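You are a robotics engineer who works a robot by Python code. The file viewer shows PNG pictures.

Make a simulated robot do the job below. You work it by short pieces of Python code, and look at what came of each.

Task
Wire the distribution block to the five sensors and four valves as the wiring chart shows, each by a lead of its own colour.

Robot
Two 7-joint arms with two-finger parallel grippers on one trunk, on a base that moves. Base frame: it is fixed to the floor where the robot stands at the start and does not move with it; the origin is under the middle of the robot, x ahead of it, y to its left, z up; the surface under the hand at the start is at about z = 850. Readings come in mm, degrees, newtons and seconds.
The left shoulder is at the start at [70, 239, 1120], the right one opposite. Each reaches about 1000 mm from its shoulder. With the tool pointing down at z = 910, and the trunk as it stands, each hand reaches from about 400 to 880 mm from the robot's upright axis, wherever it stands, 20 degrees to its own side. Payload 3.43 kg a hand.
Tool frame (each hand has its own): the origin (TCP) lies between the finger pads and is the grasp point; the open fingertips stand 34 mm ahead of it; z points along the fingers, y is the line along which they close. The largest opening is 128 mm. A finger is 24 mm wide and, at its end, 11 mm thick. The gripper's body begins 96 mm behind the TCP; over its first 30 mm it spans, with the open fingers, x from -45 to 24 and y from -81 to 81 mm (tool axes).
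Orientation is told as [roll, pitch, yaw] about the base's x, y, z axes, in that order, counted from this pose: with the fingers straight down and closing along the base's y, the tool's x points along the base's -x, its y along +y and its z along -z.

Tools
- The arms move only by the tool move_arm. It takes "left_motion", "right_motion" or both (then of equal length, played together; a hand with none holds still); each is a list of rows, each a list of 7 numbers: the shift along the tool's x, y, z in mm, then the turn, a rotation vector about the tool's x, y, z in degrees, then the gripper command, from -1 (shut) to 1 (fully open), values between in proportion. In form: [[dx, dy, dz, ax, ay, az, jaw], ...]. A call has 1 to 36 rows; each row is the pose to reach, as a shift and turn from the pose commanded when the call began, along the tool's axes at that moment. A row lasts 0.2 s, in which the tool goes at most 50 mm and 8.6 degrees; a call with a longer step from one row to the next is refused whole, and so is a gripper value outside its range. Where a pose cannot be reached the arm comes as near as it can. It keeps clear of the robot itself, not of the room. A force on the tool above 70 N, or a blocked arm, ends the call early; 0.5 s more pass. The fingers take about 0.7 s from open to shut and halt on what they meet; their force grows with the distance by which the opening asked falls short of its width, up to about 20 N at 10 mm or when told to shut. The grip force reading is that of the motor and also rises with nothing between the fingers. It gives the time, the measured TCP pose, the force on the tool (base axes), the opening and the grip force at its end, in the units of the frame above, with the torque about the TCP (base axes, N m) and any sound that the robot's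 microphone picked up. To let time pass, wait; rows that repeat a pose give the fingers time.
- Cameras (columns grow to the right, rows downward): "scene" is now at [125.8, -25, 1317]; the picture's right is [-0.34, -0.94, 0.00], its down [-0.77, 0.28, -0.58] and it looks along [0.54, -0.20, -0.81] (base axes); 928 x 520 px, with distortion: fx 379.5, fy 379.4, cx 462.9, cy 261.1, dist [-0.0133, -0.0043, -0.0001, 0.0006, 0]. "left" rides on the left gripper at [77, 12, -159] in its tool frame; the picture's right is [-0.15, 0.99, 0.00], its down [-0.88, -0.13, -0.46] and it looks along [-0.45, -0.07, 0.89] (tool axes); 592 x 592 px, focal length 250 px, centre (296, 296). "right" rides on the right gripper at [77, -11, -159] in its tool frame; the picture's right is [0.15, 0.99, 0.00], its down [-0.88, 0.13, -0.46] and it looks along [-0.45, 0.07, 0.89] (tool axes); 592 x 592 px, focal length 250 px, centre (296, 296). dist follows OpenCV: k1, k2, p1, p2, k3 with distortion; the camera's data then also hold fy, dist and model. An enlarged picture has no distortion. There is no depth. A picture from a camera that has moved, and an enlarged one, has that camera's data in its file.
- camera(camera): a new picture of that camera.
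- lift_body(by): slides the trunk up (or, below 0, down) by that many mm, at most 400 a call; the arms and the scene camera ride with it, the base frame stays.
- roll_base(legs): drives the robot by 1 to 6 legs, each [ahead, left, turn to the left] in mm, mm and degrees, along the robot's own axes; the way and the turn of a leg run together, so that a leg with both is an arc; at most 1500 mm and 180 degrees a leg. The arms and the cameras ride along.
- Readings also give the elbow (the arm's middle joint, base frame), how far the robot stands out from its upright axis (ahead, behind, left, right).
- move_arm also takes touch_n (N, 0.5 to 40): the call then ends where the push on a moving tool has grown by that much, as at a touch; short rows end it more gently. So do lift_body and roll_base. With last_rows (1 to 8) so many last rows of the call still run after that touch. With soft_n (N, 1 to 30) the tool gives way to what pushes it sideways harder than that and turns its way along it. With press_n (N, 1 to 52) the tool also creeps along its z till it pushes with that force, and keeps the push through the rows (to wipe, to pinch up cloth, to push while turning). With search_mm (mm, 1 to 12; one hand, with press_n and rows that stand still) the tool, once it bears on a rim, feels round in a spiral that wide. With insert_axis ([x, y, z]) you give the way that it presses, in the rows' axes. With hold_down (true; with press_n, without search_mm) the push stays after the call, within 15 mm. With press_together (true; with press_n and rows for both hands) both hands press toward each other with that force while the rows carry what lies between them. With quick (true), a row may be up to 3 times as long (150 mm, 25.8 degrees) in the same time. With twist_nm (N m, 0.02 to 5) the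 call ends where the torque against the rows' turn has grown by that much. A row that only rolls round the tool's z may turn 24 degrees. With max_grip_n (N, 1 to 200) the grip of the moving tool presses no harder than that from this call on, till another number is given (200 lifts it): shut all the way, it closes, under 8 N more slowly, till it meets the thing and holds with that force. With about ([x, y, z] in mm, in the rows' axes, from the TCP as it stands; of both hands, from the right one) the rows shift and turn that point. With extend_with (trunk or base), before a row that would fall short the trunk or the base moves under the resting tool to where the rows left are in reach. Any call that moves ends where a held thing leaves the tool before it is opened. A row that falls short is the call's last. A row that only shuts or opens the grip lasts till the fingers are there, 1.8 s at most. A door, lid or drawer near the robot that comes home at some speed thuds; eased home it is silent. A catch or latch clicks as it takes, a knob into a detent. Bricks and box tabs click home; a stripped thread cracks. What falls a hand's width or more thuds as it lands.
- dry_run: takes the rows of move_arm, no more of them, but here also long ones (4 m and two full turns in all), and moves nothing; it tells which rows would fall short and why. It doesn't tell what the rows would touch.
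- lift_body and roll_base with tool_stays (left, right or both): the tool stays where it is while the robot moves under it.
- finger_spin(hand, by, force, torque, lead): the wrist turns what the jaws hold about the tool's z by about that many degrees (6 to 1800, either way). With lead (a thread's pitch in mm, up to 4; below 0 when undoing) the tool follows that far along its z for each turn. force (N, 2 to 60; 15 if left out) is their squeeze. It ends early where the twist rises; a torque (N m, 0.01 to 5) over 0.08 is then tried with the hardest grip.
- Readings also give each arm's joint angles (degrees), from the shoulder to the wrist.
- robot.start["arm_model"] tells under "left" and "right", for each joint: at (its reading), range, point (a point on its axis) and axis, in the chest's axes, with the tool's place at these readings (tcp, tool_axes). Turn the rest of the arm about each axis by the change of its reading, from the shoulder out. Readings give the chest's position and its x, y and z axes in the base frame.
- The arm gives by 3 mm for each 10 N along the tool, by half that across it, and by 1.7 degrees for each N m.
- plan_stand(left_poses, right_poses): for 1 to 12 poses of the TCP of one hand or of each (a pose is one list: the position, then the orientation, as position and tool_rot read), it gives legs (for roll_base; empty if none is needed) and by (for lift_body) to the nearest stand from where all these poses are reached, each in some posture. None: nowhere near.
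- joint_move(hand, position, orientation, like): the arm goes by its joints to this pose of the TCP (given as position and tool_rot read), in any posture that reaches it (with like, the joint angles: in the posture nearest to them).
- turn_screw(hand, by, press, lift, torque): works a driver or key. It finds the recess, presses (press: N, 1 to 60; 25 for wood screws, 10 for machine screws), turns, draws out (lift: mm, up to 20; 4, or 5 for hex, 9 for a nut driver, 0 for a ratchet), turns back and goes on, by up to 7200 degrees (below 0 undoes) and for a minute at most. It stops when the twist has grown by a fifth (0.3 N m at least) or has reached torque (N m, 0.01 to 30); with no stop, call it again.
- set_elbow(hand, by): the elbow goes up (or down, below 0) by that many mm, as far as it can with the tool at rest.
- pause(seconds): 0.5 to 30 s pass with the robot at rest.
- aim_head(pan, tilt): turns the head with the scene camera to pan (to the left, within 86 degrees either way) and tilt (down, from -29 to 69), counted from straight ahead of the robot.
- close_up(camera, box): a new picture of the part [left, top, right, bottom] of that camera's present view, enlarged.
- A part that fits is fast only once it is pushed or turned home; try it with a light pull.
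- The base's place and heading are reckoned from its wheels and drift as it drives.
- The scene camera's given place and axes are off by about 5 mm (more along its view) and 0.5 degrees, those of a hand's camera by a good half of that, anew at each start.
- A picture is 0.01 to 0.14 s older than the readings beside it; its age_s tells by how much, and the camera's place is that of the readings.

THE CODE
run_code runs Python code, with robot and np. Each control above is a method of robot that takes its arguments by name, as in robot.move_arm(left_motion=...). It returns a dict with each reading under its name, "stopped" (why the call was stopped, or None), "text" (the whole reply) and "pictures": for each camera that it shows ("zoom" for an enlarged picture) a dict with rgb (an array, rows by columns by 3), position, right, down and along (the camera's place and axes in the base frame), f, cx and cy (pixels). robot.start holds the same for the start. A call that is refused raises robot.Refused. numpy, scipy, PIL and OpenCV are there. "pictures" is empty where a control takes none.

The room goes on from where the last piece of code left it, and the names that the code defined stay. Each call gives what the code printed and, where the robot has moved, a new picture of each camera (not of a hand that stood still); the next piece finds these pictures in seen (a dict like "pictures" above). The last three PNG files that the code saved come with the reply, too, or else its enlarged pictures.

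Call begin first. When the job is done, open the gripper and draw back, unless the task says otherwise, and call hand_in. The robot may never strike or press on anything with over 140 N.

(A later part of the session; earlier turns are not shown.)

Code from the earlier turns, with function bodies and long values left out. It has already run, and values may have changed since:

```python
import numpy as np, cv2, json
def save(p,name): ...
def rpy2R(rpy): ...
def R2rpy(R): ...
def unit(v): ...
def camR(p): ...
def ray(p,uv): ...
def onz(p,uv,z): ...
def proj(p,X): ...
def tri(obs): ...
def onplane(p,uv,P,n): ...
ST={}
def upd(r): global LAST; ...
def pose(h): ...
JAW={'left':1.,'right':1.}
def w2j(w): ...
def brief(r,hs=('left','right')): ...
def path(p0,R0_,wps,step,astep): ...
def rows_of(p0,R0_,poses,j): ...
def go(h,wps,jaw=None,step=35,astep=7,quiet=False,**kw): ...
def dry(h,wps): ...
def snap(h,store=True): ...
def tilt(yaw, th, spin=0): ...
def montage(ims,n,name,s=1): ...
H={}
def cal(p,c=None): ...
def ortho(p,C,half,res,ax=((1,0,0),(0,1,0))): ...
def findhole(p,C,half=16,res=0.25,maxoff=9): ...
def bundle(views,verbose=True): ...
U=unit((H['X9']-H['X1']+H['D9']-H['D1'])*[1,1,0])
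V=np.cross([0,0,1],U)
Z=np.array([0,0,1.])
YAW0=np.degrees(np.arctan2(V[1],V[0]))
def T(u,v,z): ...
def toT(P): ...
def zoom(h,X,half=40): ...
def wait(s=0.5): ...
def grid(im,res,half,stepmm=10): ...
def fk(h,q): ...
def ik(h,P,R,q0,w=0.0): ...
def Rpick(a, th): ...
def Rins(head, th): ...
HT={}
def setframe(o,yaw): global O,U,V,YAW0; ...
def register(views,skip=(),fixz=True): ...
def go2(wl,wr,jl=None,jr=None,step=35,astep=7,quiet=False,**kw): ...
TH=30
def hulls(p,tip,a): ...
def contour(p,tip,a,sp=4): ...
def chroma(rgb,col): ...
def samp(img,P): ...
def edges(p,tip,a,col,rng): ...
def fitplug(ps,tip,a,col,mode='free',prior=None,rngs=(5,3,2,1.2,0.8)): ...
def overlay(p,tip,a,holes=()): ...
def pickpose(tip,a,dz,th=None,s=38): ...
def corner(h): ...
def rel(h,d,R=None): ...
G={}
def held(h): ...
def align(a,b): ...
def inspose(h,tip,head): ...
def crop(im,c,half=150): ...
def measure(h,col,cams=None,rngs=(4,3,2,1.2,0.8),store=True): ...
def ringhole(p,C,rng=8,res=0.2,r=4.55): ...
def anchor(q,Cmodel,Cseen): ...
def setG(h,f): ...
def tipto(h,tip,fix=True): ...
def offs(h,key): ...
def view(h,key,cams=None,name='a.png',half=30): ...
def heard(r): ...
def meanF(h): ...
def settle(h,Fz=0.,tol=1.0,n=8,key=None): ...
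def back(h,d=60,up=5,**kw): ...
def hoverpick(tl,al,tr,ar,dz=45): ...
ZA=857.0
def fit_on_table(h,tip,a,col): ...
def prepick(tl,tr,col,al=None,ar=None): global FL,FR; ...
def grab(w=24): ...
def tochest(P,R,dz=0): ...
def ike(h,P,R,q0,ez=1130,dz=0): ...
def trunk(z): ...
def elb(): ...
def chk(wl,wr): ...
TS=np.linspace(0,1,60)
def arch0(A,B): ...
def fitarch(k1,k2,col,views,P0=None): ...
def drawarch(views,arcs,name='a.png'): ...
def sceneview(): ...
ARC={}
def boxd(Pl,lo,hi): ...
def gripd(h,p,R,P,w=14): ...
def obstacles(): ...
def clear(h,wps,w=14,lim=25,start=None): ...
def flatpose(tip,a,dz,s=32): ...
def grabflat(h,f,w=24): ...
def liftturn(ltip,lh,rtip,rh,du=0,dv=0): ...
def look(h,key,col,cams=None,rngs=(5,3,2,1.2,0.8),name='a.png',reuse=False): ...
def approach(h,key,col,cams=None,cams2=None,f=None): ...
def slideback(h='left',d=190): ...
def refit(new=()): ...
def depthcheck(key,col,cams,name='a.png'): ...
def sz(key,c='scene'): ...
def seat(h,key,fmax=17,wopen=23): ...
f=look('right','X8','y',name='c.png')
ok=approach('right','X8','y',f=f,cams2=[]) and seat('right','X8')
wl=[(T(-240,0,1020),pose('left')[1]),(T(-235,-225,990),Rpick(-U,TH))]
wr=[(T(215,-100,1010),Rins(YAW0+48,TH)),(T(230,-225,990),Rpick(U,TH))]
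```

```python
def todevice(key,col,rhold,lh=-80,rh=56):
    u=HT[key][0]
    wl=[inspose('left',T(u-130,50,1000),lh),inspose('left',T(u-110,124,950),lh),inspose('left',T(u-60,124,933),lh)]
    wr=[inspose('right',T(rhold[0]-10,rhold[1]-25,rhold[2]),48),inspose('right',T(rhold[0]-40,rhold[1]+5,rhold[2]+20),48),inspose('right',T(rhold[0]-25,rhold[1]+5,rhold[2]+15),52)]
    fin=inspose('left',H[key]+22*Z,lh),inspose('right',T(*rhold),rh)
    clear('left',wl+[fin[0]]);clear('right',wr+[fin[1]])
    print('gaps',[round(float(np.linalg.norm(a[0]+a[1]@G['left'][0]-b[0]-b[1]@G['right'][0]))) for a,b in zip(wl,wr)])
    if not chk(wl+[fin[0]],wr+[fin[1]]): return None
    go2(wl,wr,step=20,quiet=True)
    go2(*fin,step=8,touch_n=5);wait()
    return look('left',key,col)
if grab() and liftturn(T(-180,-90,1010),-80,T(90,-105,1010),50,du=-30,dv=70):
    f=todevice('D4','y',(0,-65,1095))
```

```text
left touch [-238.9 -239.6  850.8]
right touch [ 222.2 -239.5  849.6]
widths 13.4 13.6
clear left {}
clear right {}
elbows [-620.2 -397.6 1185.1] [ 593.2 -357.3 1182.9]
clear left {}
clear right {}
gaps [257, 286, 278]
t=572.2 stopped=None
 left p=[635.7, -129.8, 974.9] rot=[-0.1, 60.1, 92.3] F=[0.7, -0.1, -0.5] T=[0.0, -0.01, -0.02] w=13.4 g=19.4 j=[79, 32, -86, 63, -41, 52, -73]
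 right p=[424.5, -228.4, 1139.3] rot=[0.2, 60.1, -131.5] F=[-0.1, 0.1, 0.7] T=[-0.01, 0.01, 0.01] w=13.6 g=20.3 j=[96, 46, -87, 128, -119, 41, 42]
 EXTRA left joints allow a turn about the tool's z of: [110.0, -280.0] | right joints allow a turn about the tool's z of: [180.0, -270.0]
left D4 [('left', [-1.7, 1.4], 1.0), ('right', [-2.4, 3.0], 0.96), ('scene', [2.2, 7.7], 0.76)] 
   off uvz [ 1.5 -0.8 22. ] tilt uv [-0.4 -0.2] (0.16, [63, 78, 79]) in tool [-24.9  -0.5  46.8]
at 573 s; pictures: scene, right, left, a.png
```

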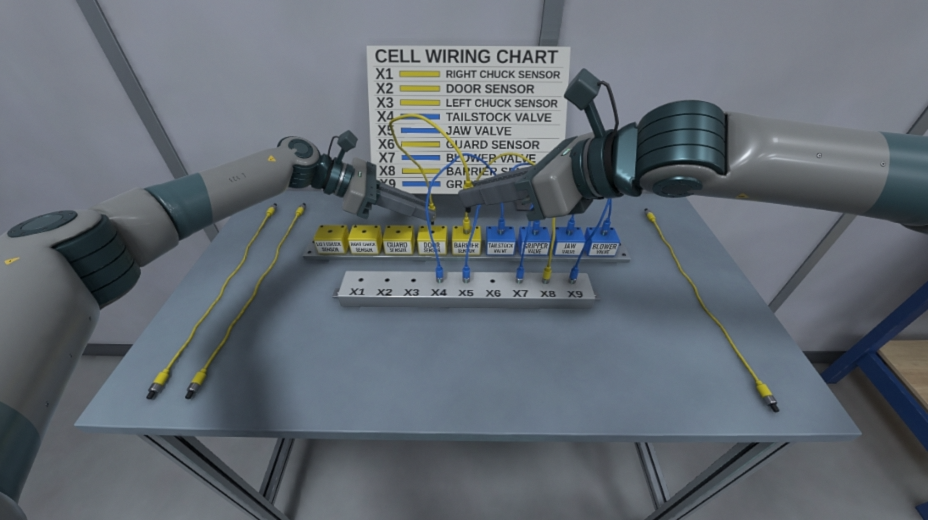

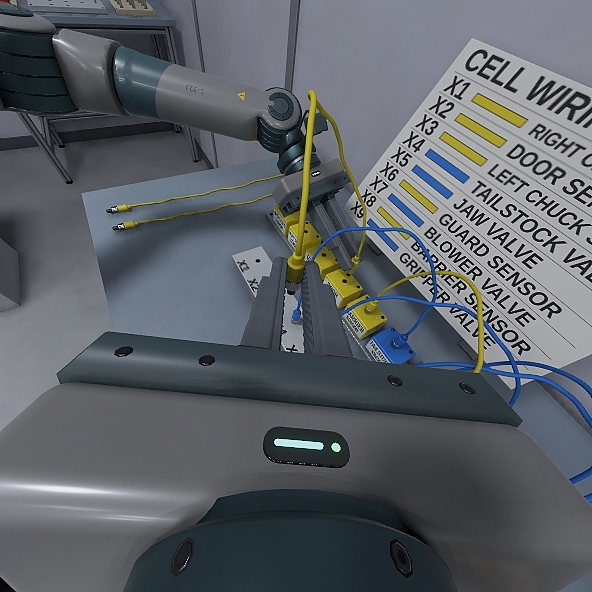

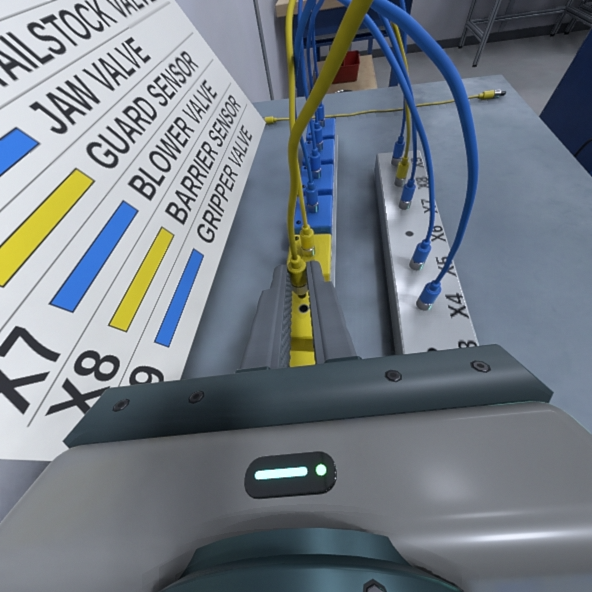

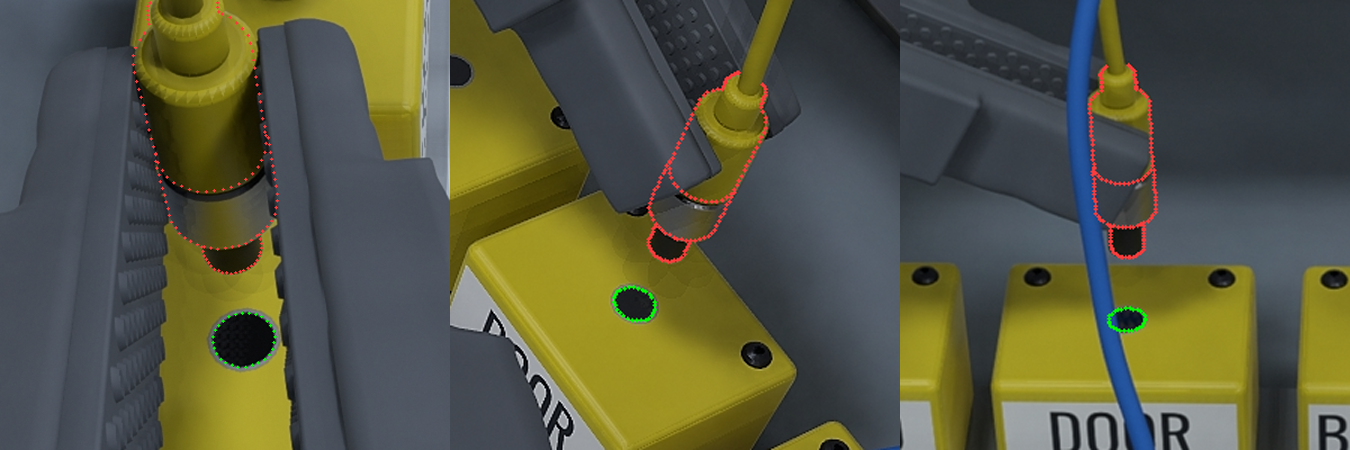

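```python
ok=approach('left','D4','y',f=f) and seat('left','D4')
print(ok)
view('left','D4',name='b.png')
if ok: slideback(d=220);wait();elb()
```

```text
left D4 [('right', [-2.2, 2.9], 0.73), ('scene', [2.4, 7.3], 0.67)] 
   off uvz [-1.2  0.7  4.5] tilt uv [-0.8  0.2] (0.16, [66, 59]) in tool [-25.2  -0.9  47.4]
 depth [-0.7  0.5 -7.8]
   [  0.9   0.9 -12.2] [0.7, 1.3, 8.9] ['heard: snap']
 settle left F [ 1.9  0.2 -1.6] off [  0.8   0.7 -12.3] 4
 settle left F [-0.6  0.3  7.7] off [  0.9   0.7 -12.3] 1
 settle left F [ 0.1 -0.   0.9] off [  0.9   0.7 -12.4] 1
True
elbows [-511.9 -275.6 1134.3] [ 524.1 -278.1 1239.9]
at 604 s; pictures: scene, left, a.png, b.png
```

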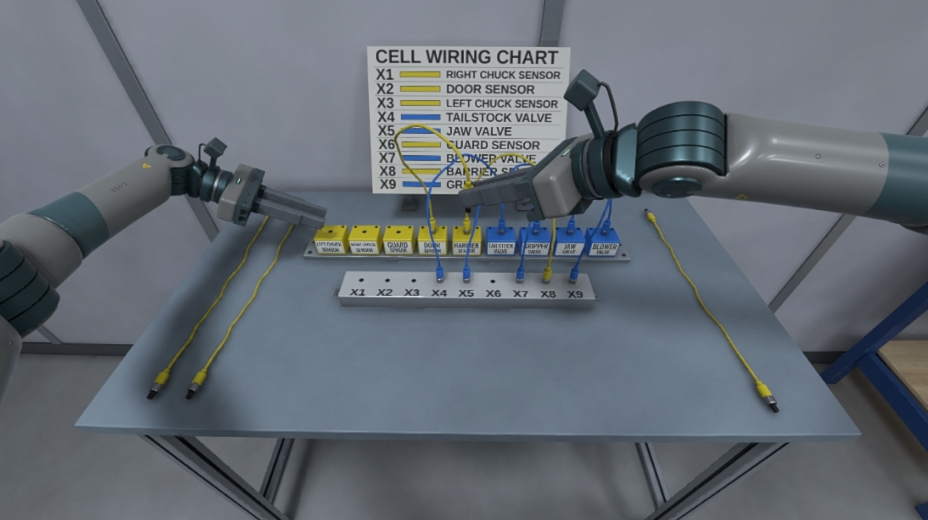

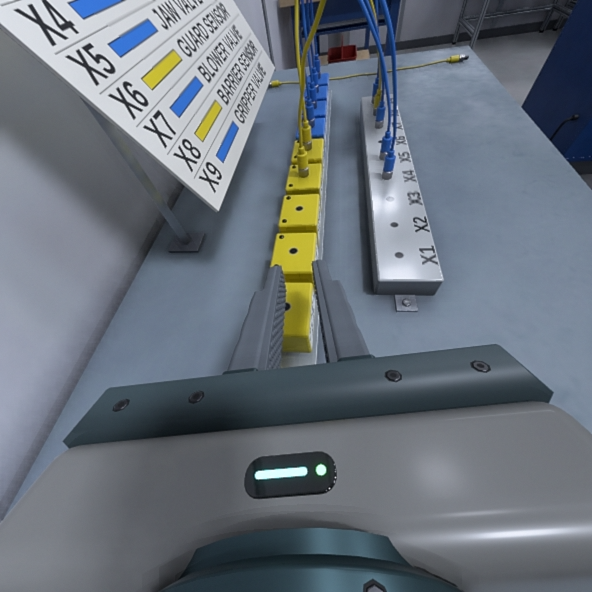

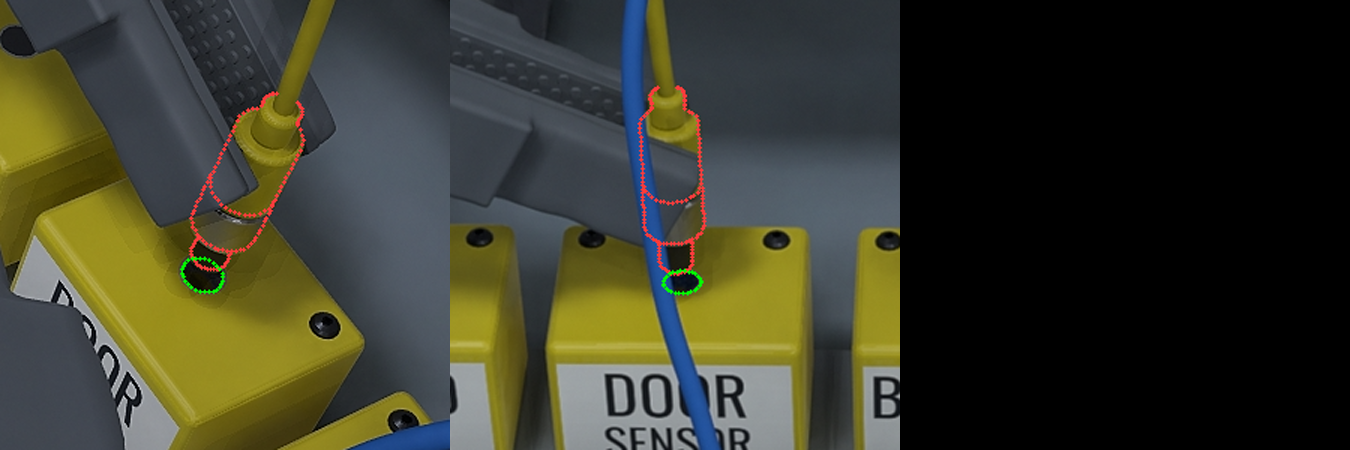

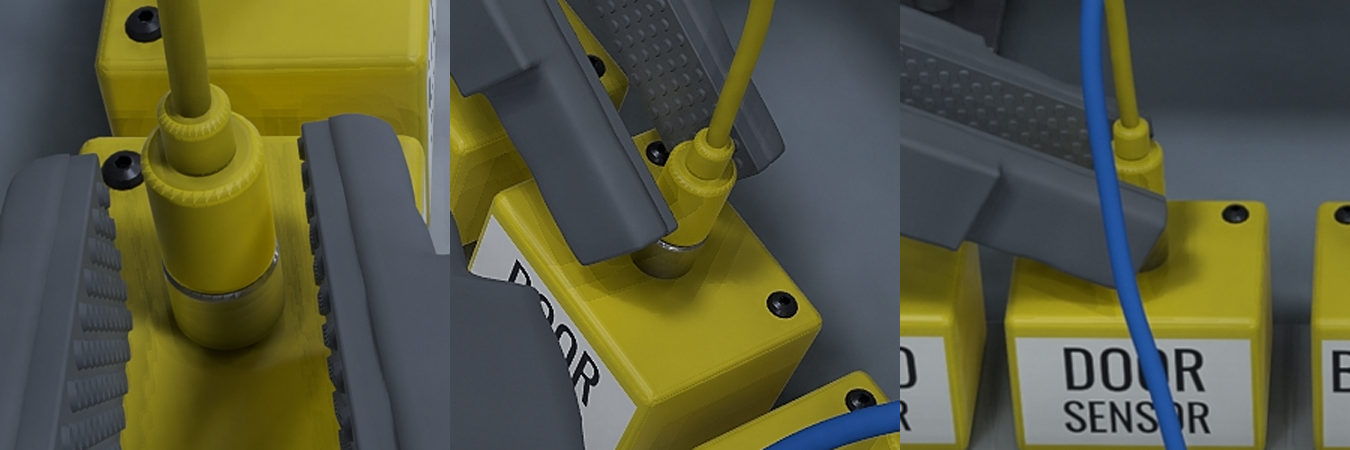

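```python
def toblock(key,col,hd,via,cams=None):
    u=HT[key][0]
    wr=[inspose('right',T(*via),(hd+50)/2),inspose('right',T(u+3,-25,1010),hd)]
    clear('right',wr);t=dry('right',wr);print(t)
    if 'every row' not in t: return None
    go('right',wr,step=15,quiet=True);trunk(1125)
    wr=[inspose('right',T(u+1,-6,940),hd),inspose('right',H[key]+22*Z,hd)]
    clear('right',wr);t=dry('right',wr);print(t)
    if 'every row' not in t: return None
    go('right',wr,step=8,touch_n=5);wait();elb()
    return look('right',key,col,cams=cams,name='c.png')
f=toblock('X2','y',32,(-90,-60,1080))
```

```text
clear right {}
every row is in reach
trunk None [-151.4, -122.4, 1126.5]
clear right {}
every row is in reach
t=614.4 stopped=None
 right p=[502.6, -69.9, 949.6] rot=[0.0, 59.9, -155.5] F=[-0.1, 0.1, -0.4] T=[-0.02, -0.02, 0.0] w=13.6 g=19.5 j=[82, 14, -90, 113, -155, 71, 77]
 EXTRA right joints allow a turn about the tool's z of: [130.0, -320.0]
elbows [-525.2 -281.  1089.5] [ 307.9 -179.8 1065.1]
right X2 [('right', [-0.2, 2.5], 0.9), ('left', [-3.3, 2.1], 0.93), ('scene', [4.8, 9.1], 0.03)] 
   off uvz [ 0.1  0.2 21.8] tilt uv [ 0.4 -0.4] (0.14, [90, 90]) in tool [-24.8   0.7  47.2]
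at 615 s; pictures: scene, right, c.png
```

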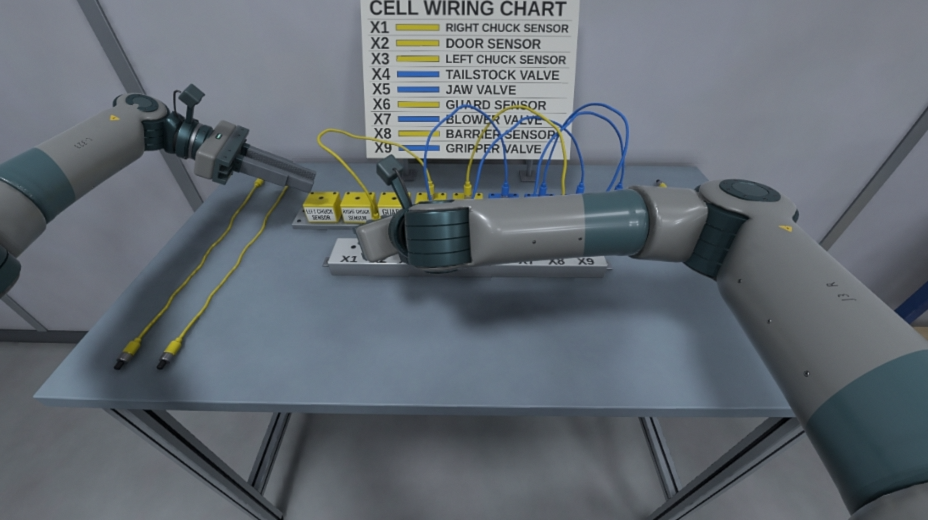

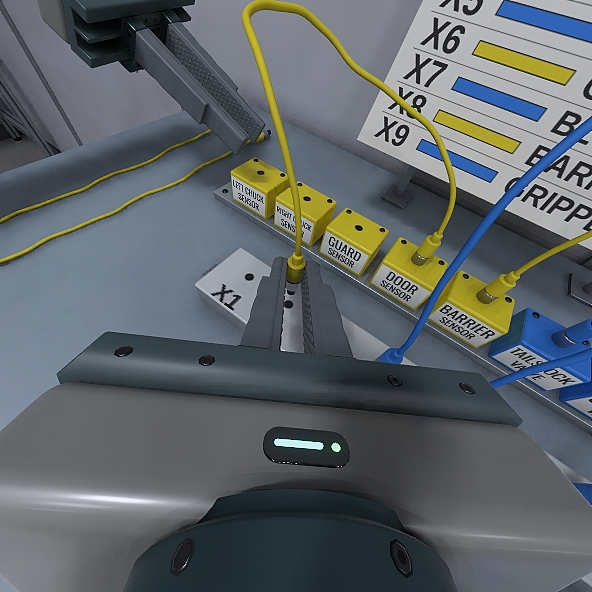

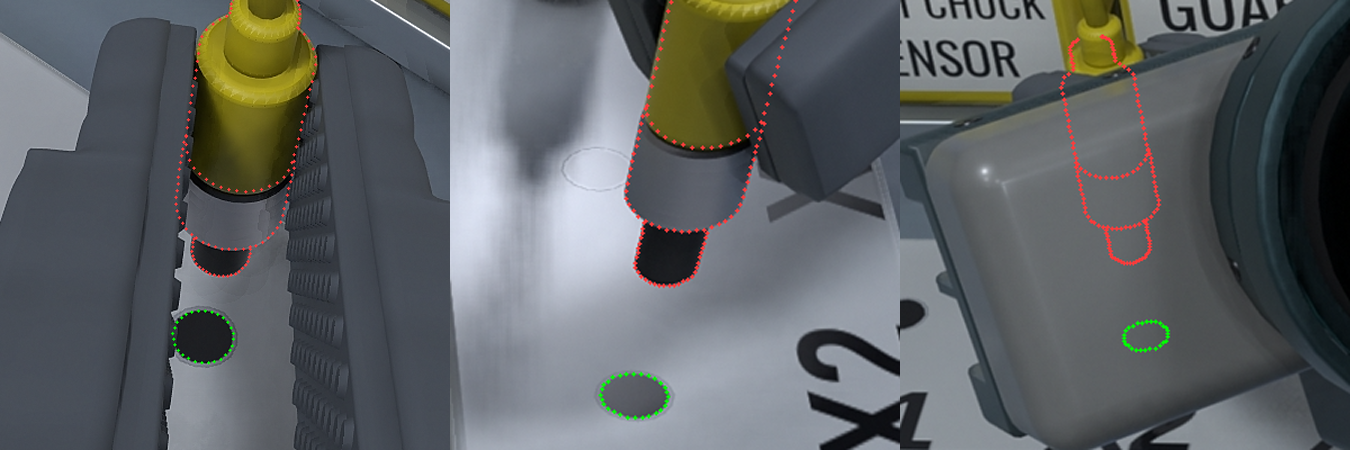

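```python
def fitarch2(A,B,col,views,P0=None):
    H['_a']=np.array(A)-40*Z;H['_b']=np.array(B)-40*Z
    try: return fitarch('_a','_b',col,views,P0)
    finally: del H['_a'],H['_b']
def showP(P): print([np.round(toT(p)).astype(int).tolist() for p in P[::6]])
vs=[cal(snap('left',False)),cal(snap('right',False)),sceneview()]
apex,e=tri([(vs[1],(255,6)),(vs[2],(322,132))]);print(toT(apex),e)
A=held('right')[0]+52*Z;B=H['D4']+40*Z
P0=arch0(A,B);P0=P0+(apex-P0[25])*np.sin(np.pi*TS)[:,None]**2
P=fitarch2(A,B,'y',vs,P0);showP(P);drawarch(vs,[P])
```

```text
[-244.    62.7 1068.8] [7.1, 7.1]
[[-156, 0, 956], [-165, 1, 1001], [-190, 7, 1040], [-224, 28, 1061], [-248, 69, 1066], [-232, 102, 1056], [-196, 120, 1040], [-158, 127, 1027], [-117, 129, 1011], [-84, 125, 981]]
at 615 s; pictures: a.png
```

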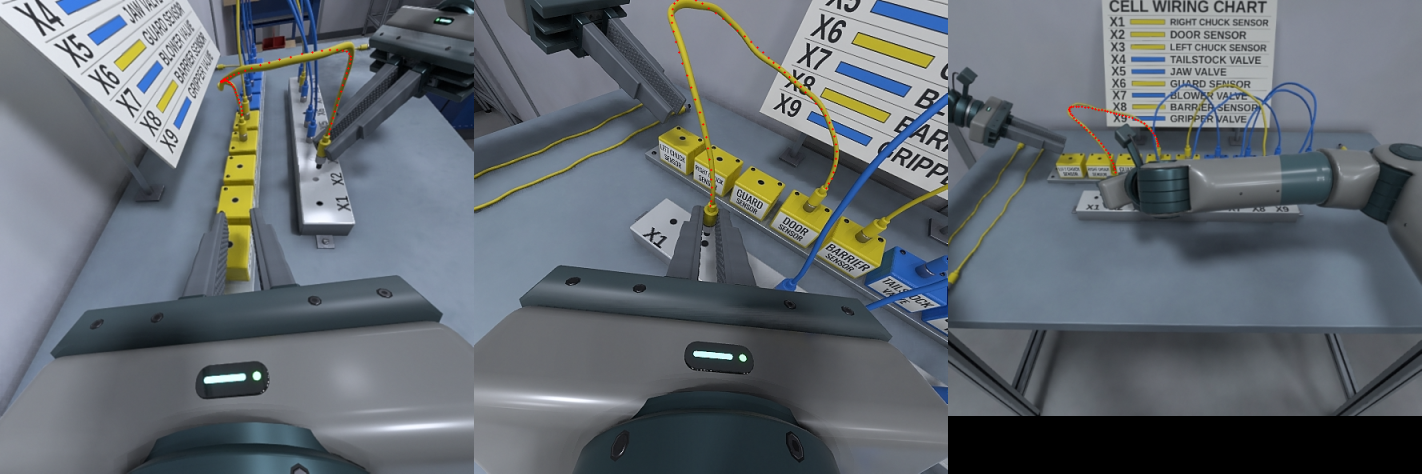

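```python
ims=[]
for hd in(5,55):
    w=inspose('right',T(-156,-8,925),hd)
    clear('right',w);t=dry('right',w);print(hd,t)
    if 'every row' not in t: continue
    go('right',w,step=10,astep=4,quiet=True);wait(1);elb()
    vs=[cal(snap('left',False)),cal(snap('right',False)),sceneview()]
    P=fitarch2(held('right')[0]+52*Z,B,'y',vs,P);showP(P);ims.append(vs[2]['rgb'][60:320,200:700])
montage(ims,2,'a.png',1.3)
```

```text
clear right {}
5 every row is in reach
elbows [-522.8 -280.8 1095. ] [ 198.2 -172.8 1099.1]
[[-155, -7, 978], [-160, -2, 1024], [-176, 7, 1068], [-195, 27, 1101], [-205, 65, 1116], [-198, 104, 1105], [-175, 131, 1078], [-142, 140, 1050], [-107, 137, 1021], [-81, 127, 983]]
clear right {}
55 every row is in reach
elbows [-522.8 -280.8 1095. ] [ 368.1 -190.3 1141.3]
[[-157, -9, 977], [-171, -5, 1017], [-206, 1, 1049], [-238, 17, 1059], [-239, 45, 1049], [-205, 52, 1044], [-157, 52, 1044], [-119, 73, 1035], [-106, 110, 1007], [-87, 124, 975]]
at 622 s; pictures: scene, right, a.png
```

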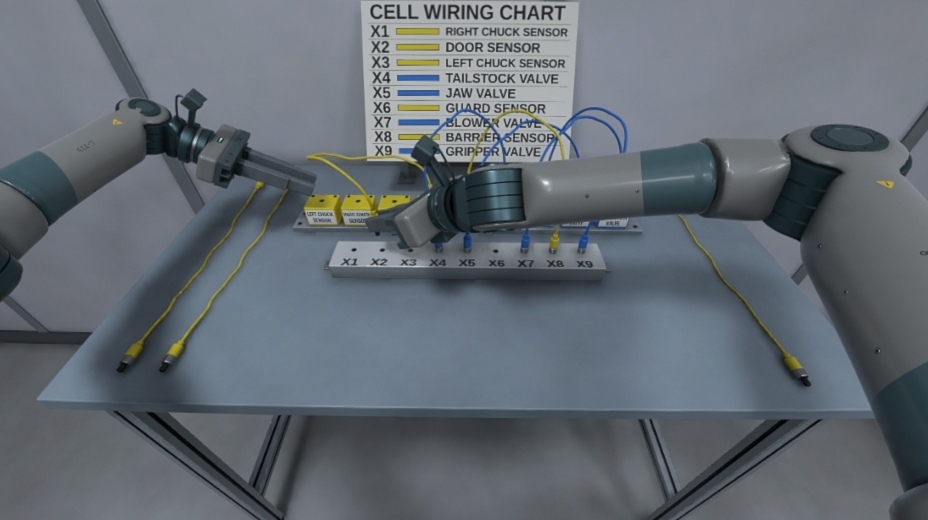

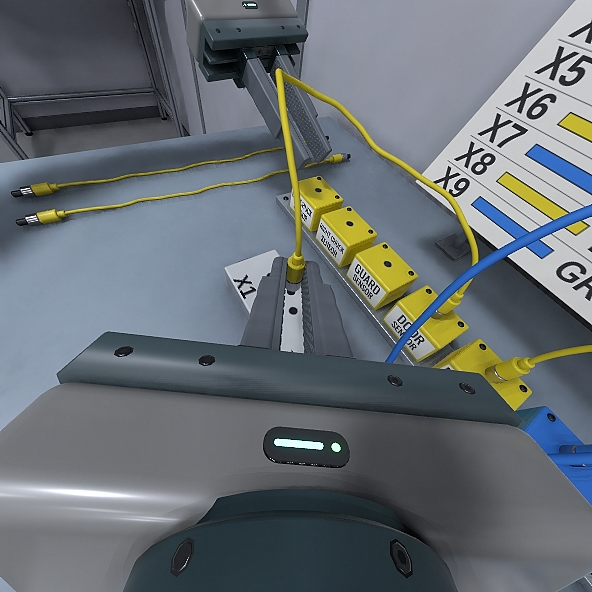

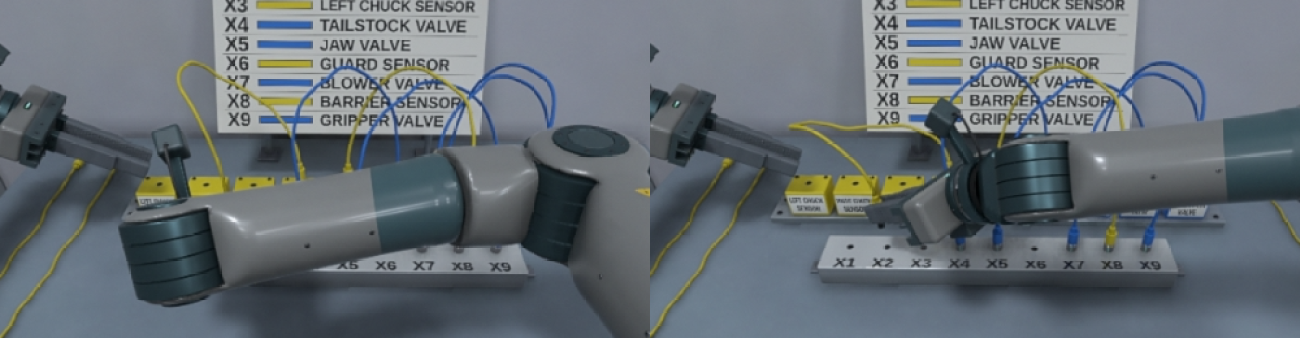

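```python
q0=np.array([82,14,-90,113,-155,71,77.])
for hd in(5,-5,-15,-25): print(hd,*ike('right',*inspose('right',H['X2']-12*Z,hd),q0,ez=1090))
w=[inspose('right',T(-156,-8,935),20),inspose('right',T(-156,-8,925),-15)]
clear('right',w);t=dry('right',w+[inspose('right',H['X2']-20*Z,-15)]);print(t)
if 'every row' in t:
    go('right',w,step=10,astep=4);wait(1);elb()
    vs=[cal(snap('left',False)),cal(snap('right',False)),sceneview()]
    P=fitarch2(held('right')[0]+52*Z,B,'y',vs);showP(P);drawarch(vs,[P])
```

```text
5 [  86.   -1. -100.  103. -155.   95.  103.] 0.0 [ 192.8 -173.  1089.8]
-5 [  86.   -7. -100.   97. -152.  102.  108.] 0.0 [ 153.3 -179.1 1089.8]
-15 [  85.  -12. -100.   89. -149.  108.  112.] 0.0 [ 115.5 -188.5 1089.7]
-25 [  85.  -17. -100.   79. -145.  112.  116.] 0.0 [  79.3 -201.1 1089.7]
clear right {}
every row is in reach
t=626.2 stopped=None
 right p=[495.0, -48.6, 970.2] rot=[0.1, 59.8, 157.7] F=[-0.6, 0.0, -0.2] T=[-0.03, -0.01, 0.03] w=13.6 g=20.1 j=[95, -12, -101, 93, -139, 108, 116]
 EXTRA right joints allow a turn about the tool's z of: [70.0, -160.0]
elbows [-523.5 -281.  1095.8] [ 114.6 -189.4 1164.4]
[[-155, -7, 977], [-155, -2, 1023], [-163, 3, 1067], [-165, 14, 1103], [-145, 41, 1128], [-116, 78, 1124], [-105, 103, 1092], [-112, 113, 1052], [-97, 130, 1023], [-79, 130, 984]]
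at 627 s; pictures: scene, right, a.png
```

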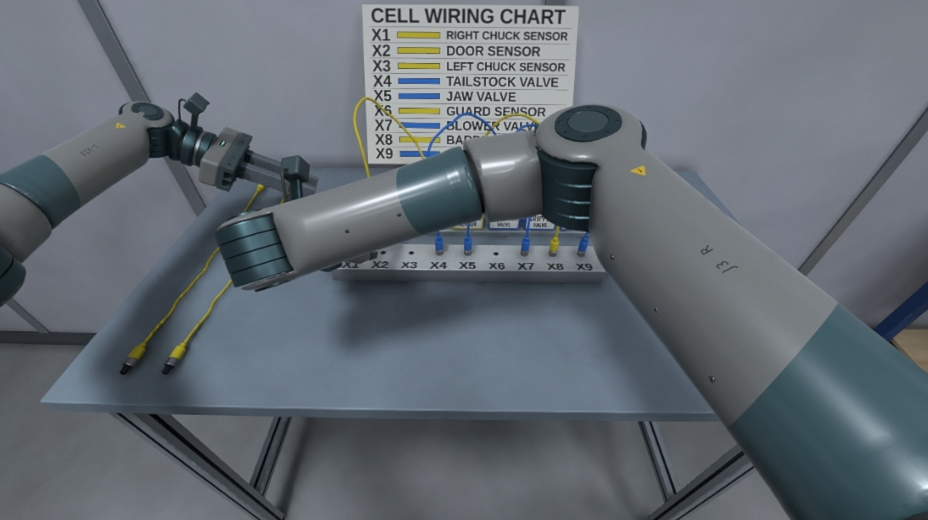

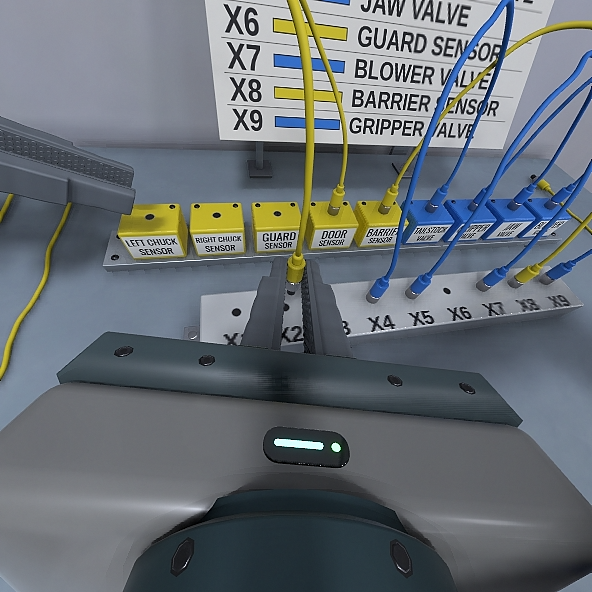

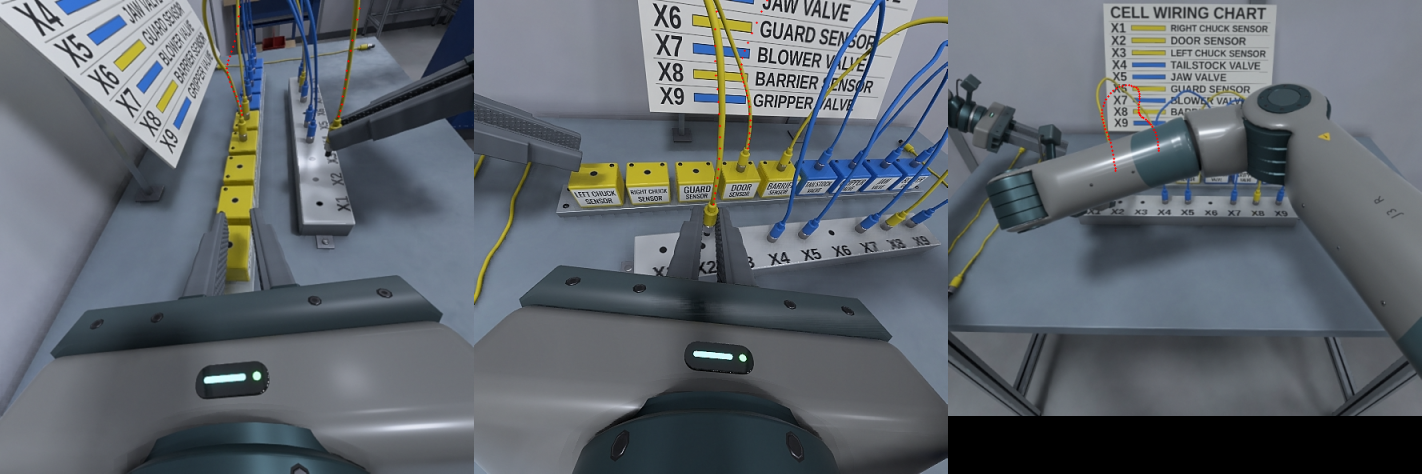

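```python
go('right',inspose('right',H['X2']+22*Z,-15),step=8,quiet=True);wait()
f=look('right','X2','y',cams=['right','left'],name='c.png')
ok=approach('right','X2','y',f=f,cams2=[]) and seat('right','X2')
print(ok);elb()
view('right','X2',cams=['right','left'],name='b.png')
if ok: back('right',60,20);wait()
```

```text
right X2 [('right', [2.0, 2.6], 0.98), ('left', [-3.3, 2.1], 0.95)] 
   off uvz [-0.9 -1.1 21.7] tilt uv [-0.8 -0.6] (0.11, [91, 77]) in tool [-25.4  -1.7  47.6]
 depth [-1.5 -0.9 -6.8]
   [ -0.9  -1.3 -10.9] [-0.4, -1.0, 7.8] ['heard: snap']
 settle right F [-0.9  0.3 -1. ] off [  0.3  -0.4 -11. ] 4
CHECK PULL
False
elbows [-520.4 -281.4 1098.7] [  98.7 -191.3 1149. ]
at 645 s; pictures: scene, right, c.png, b.png
```

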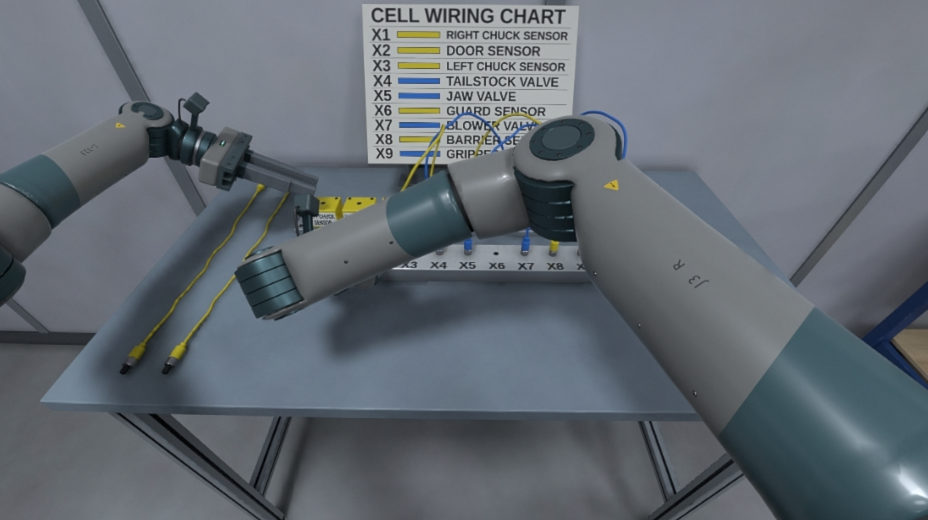

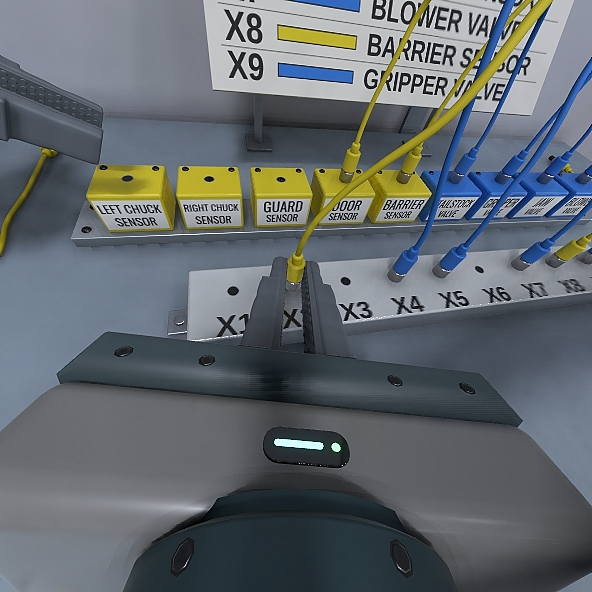

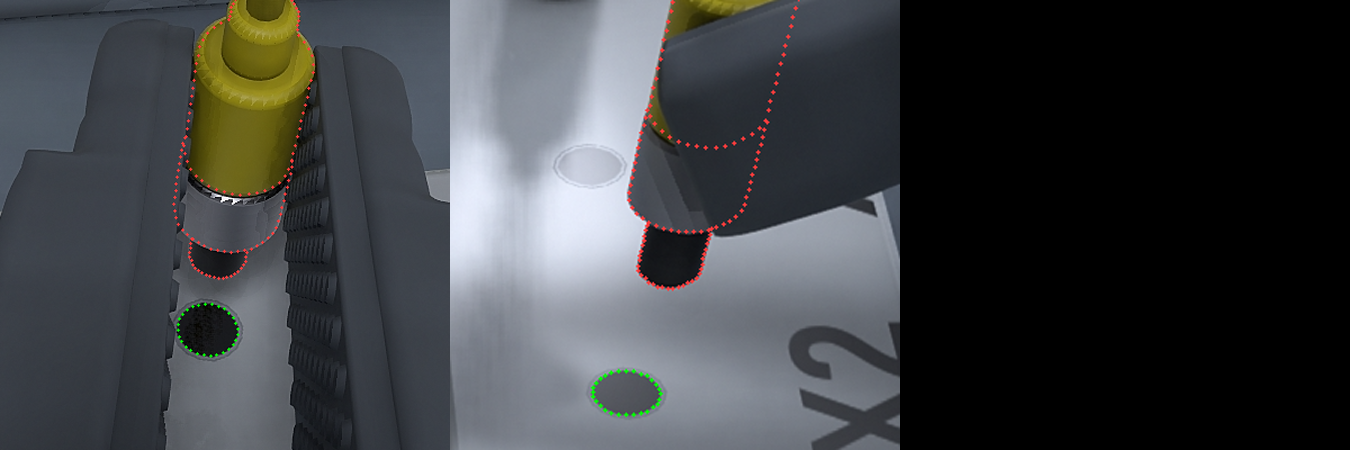

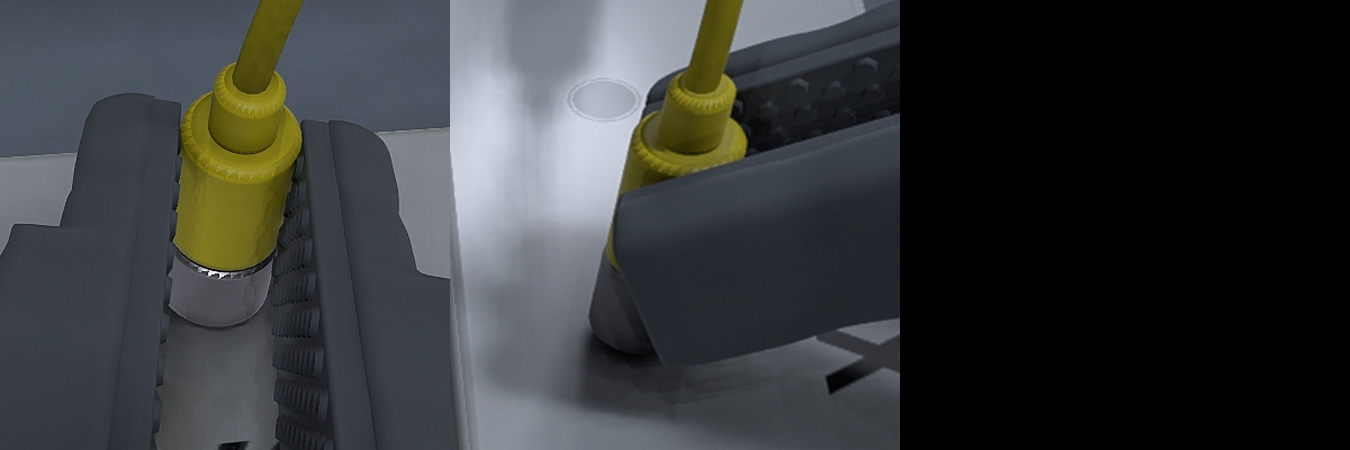

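```python
for i in range(5):
    r=go('right',rel('right',[0,0,1.3]),step=0.7,quiet=True);F=meanF('right');print(F,offs('right','X2'),heard(r))
    if F[2]<-2.5: break
view('right','X2',cams=['right','left'],name='a.png')
settle('right',8,tol=2,n=4,key='X2');settle('right',1,tol=1.5,n=3,key='X2')
go('right',rel('right',[0,0,0]),jaw=w2j(24),quiet=True);wait()
view('right','X2',cams=['right','left'],name='b.png')
```

```text
[-0.2  0.1 -2.4] [  0.3  -0.4 -11. ] []
[ 1.7  1.9 -5.9] [  0.4  -0.3 -10.9] []
 settle right F [-1.2  0.1  6.2] off [ -1.4   0.  -11. ] 1
 settle right F [-0.3 -0.   0.8] off [ -1.4  -0.1 -11.1] 2
at 653 s; pictures: scene, right, a.png, b.png
```

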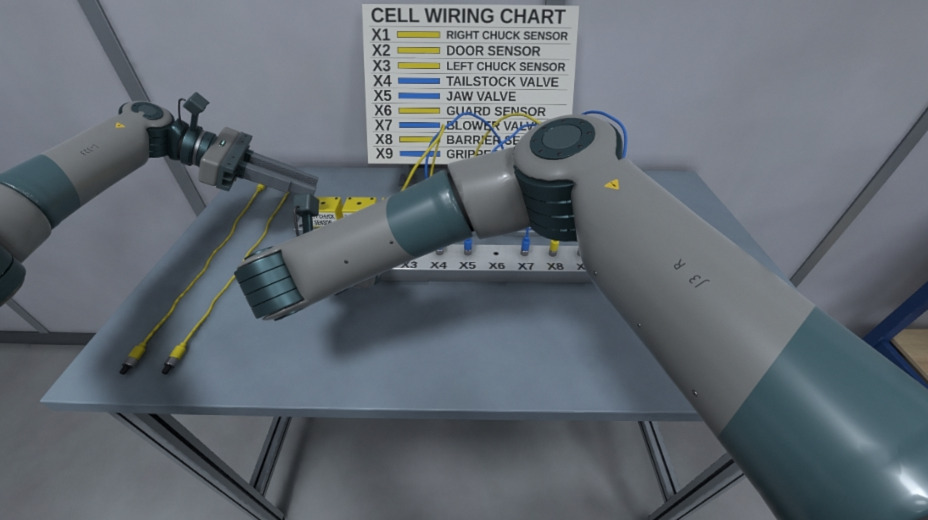

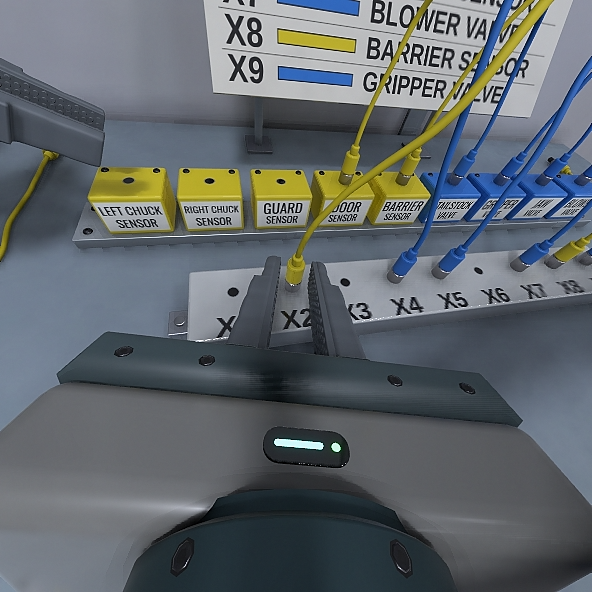

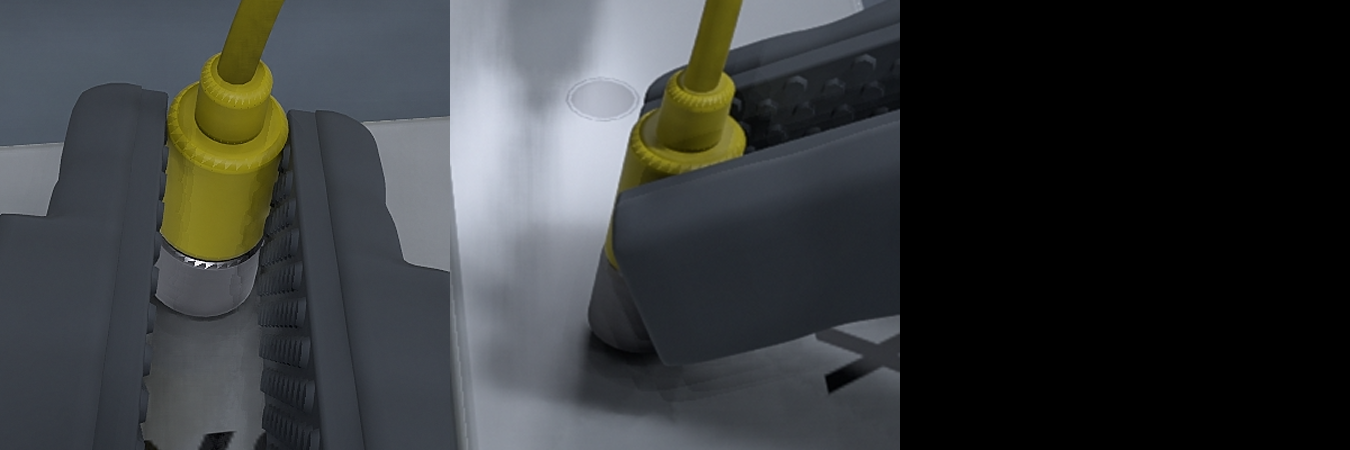

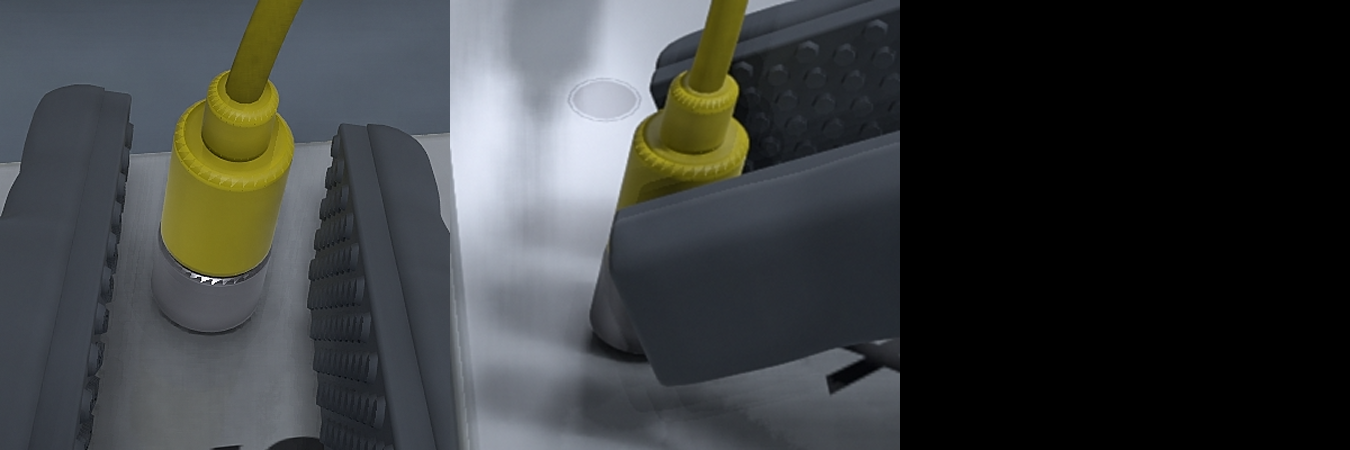

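```python
back('right',60,20)
wr=[(T(-150,-90,1020),Rins(YAW0+20,TH)),(T(-20,-110,1030),Rins(YAW0+50,TH))]
print(dry('right',wr));clear('right',wr,24)
go('right',wr,step=20,astep=5,quiet=True);trunk(1200);wait()
vs=[cal(snap('left',False)),cal(snap('right',False)),sceneview()]
A=H['X2']+40*Z;P0=arch0(A,B);P0=P0+(50*U-20*V-10*Z)*np.sin(np.pi*TS)[:,None]**2
ARC['L2']=fitarch('X2','D4','y',vs,P0);showP(ARC['L2']);drawarch(vs,[ARC['L2'],ARC['L4']])
wr=[(T(200,-130,1020),Rins(YAW0+60,TH)),(T(440,-190,1010),tilt(YAW0,0)),(T(480,-205,930),tilt(YAW0,0))]
t=dry('right',wr);print(t);clear('right',wr,30)
if 'every row' in t: go('right',wr,jaw=w2j(30),astep=6);wait();elb()
```

```text
every row is in reach
clear right {}
trunk None [-150.8, -123.6, 1199.5]
[[-156, 0, 923], [-148, -2, 962], [-125, -7, 1002], [-97, -8, 1040], [-70, 6, 1075], [-50, 36, 1095], [-44, 76, 1092], [-50, 110, 1065], [-62, 124, 1026], [-71, 124, 983]]
every row is in reach
clear right {}
t=668.3 stopped=None
 right p=[239.0, -661.6, 930.4] rot=[0.2, 0.4, -7.6] F=[-0.5, 0.3, 0.5] T=[-0.03, 0.02, -0.01] w=29.4 g=0.0 j=[108, 80, -116, 117, -91, 81, -143]
 EXTRA right joints allow a turn about the tool's z of: [310.0, -30.0]
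elbows [-513.1 -274.1 1131. ] [ 654.3 -496.  1219.5]
at 669 s; pictures: scene, right, a.png
```

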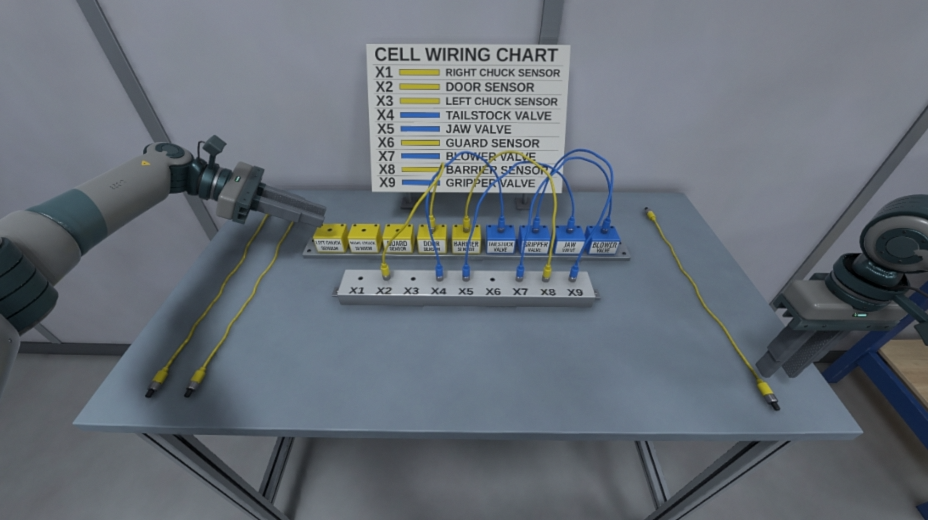

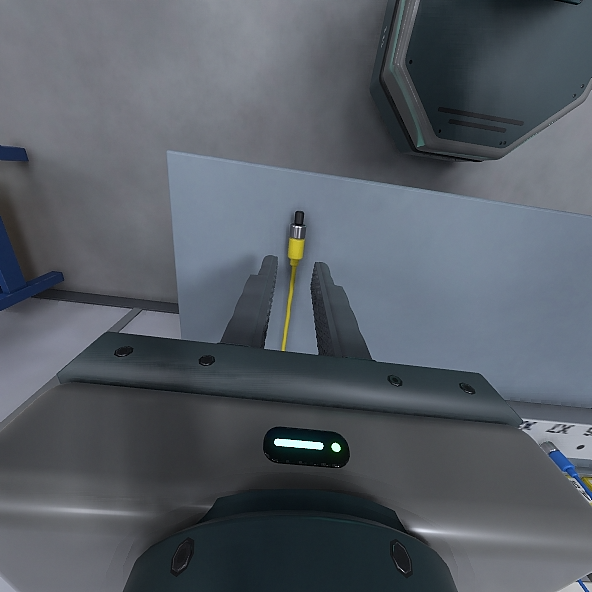

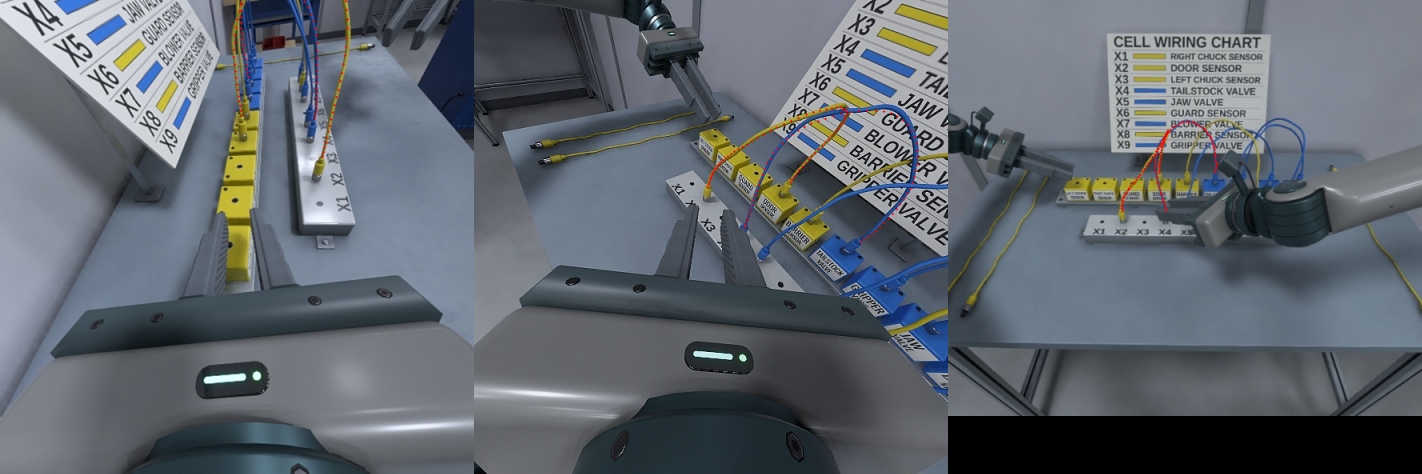

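```python
q=cal(snap('right',False));t0_=onz(q,(300,212),ZA);print(toT(t0_))
FR,i1=fit_on_table('right',t0_,-V,'y');montage([i1],1,'a.png')
if FR[2][0]<0.3 and grabflat('right',FR):
    p,R=pose('right');u0,v0,_=toT(p)
    go('right',[(T(u0,v0+3,920),R),(T(u0-5,-170,1080),R)],step=15,quiet=True)
    upd(robot.lift_body(by=200));upd(robot.lift_body(by=60))
    R=pose('right')[1]
    wr=[(T(u0-5,-170,1385),R),(T(290,-140,1385),Rpick(U,0))]
    print(dry('right',wr))
    go('right',wr,step=12,astep=4);wait(1.5);elb()
    upd(robot.aim_head(pan=-15,tilt=48))
```

```text
[ 480.7 -250.7  857. ]
right table plug [ 480.7 -251.3  857. ] dir -88.2 (0.1, [128]) 1.0
right touch [ 480.5 -219.1  849.7]
13.4
every row is in reach
t=689.3 stopped=None
 right p=[330.3, -480.4, 1387.8] rot=[0.1, 0.0, -97.5] F=[-0.3, 0.8, -0.2] T=[0.03, 0.02, 0.02] w=13.4 g=20.2 j=[125, 52, -110, 113, -68, 89, -33]
 EXTRA right joints allow a turn about the tool's z of: [210.0, -140.0]
elbows [-515.4 -277.6 1388.9] [ 556.2 -353.8 1616.7]
at 692 s; pictures: scene, right, left, a.png
```

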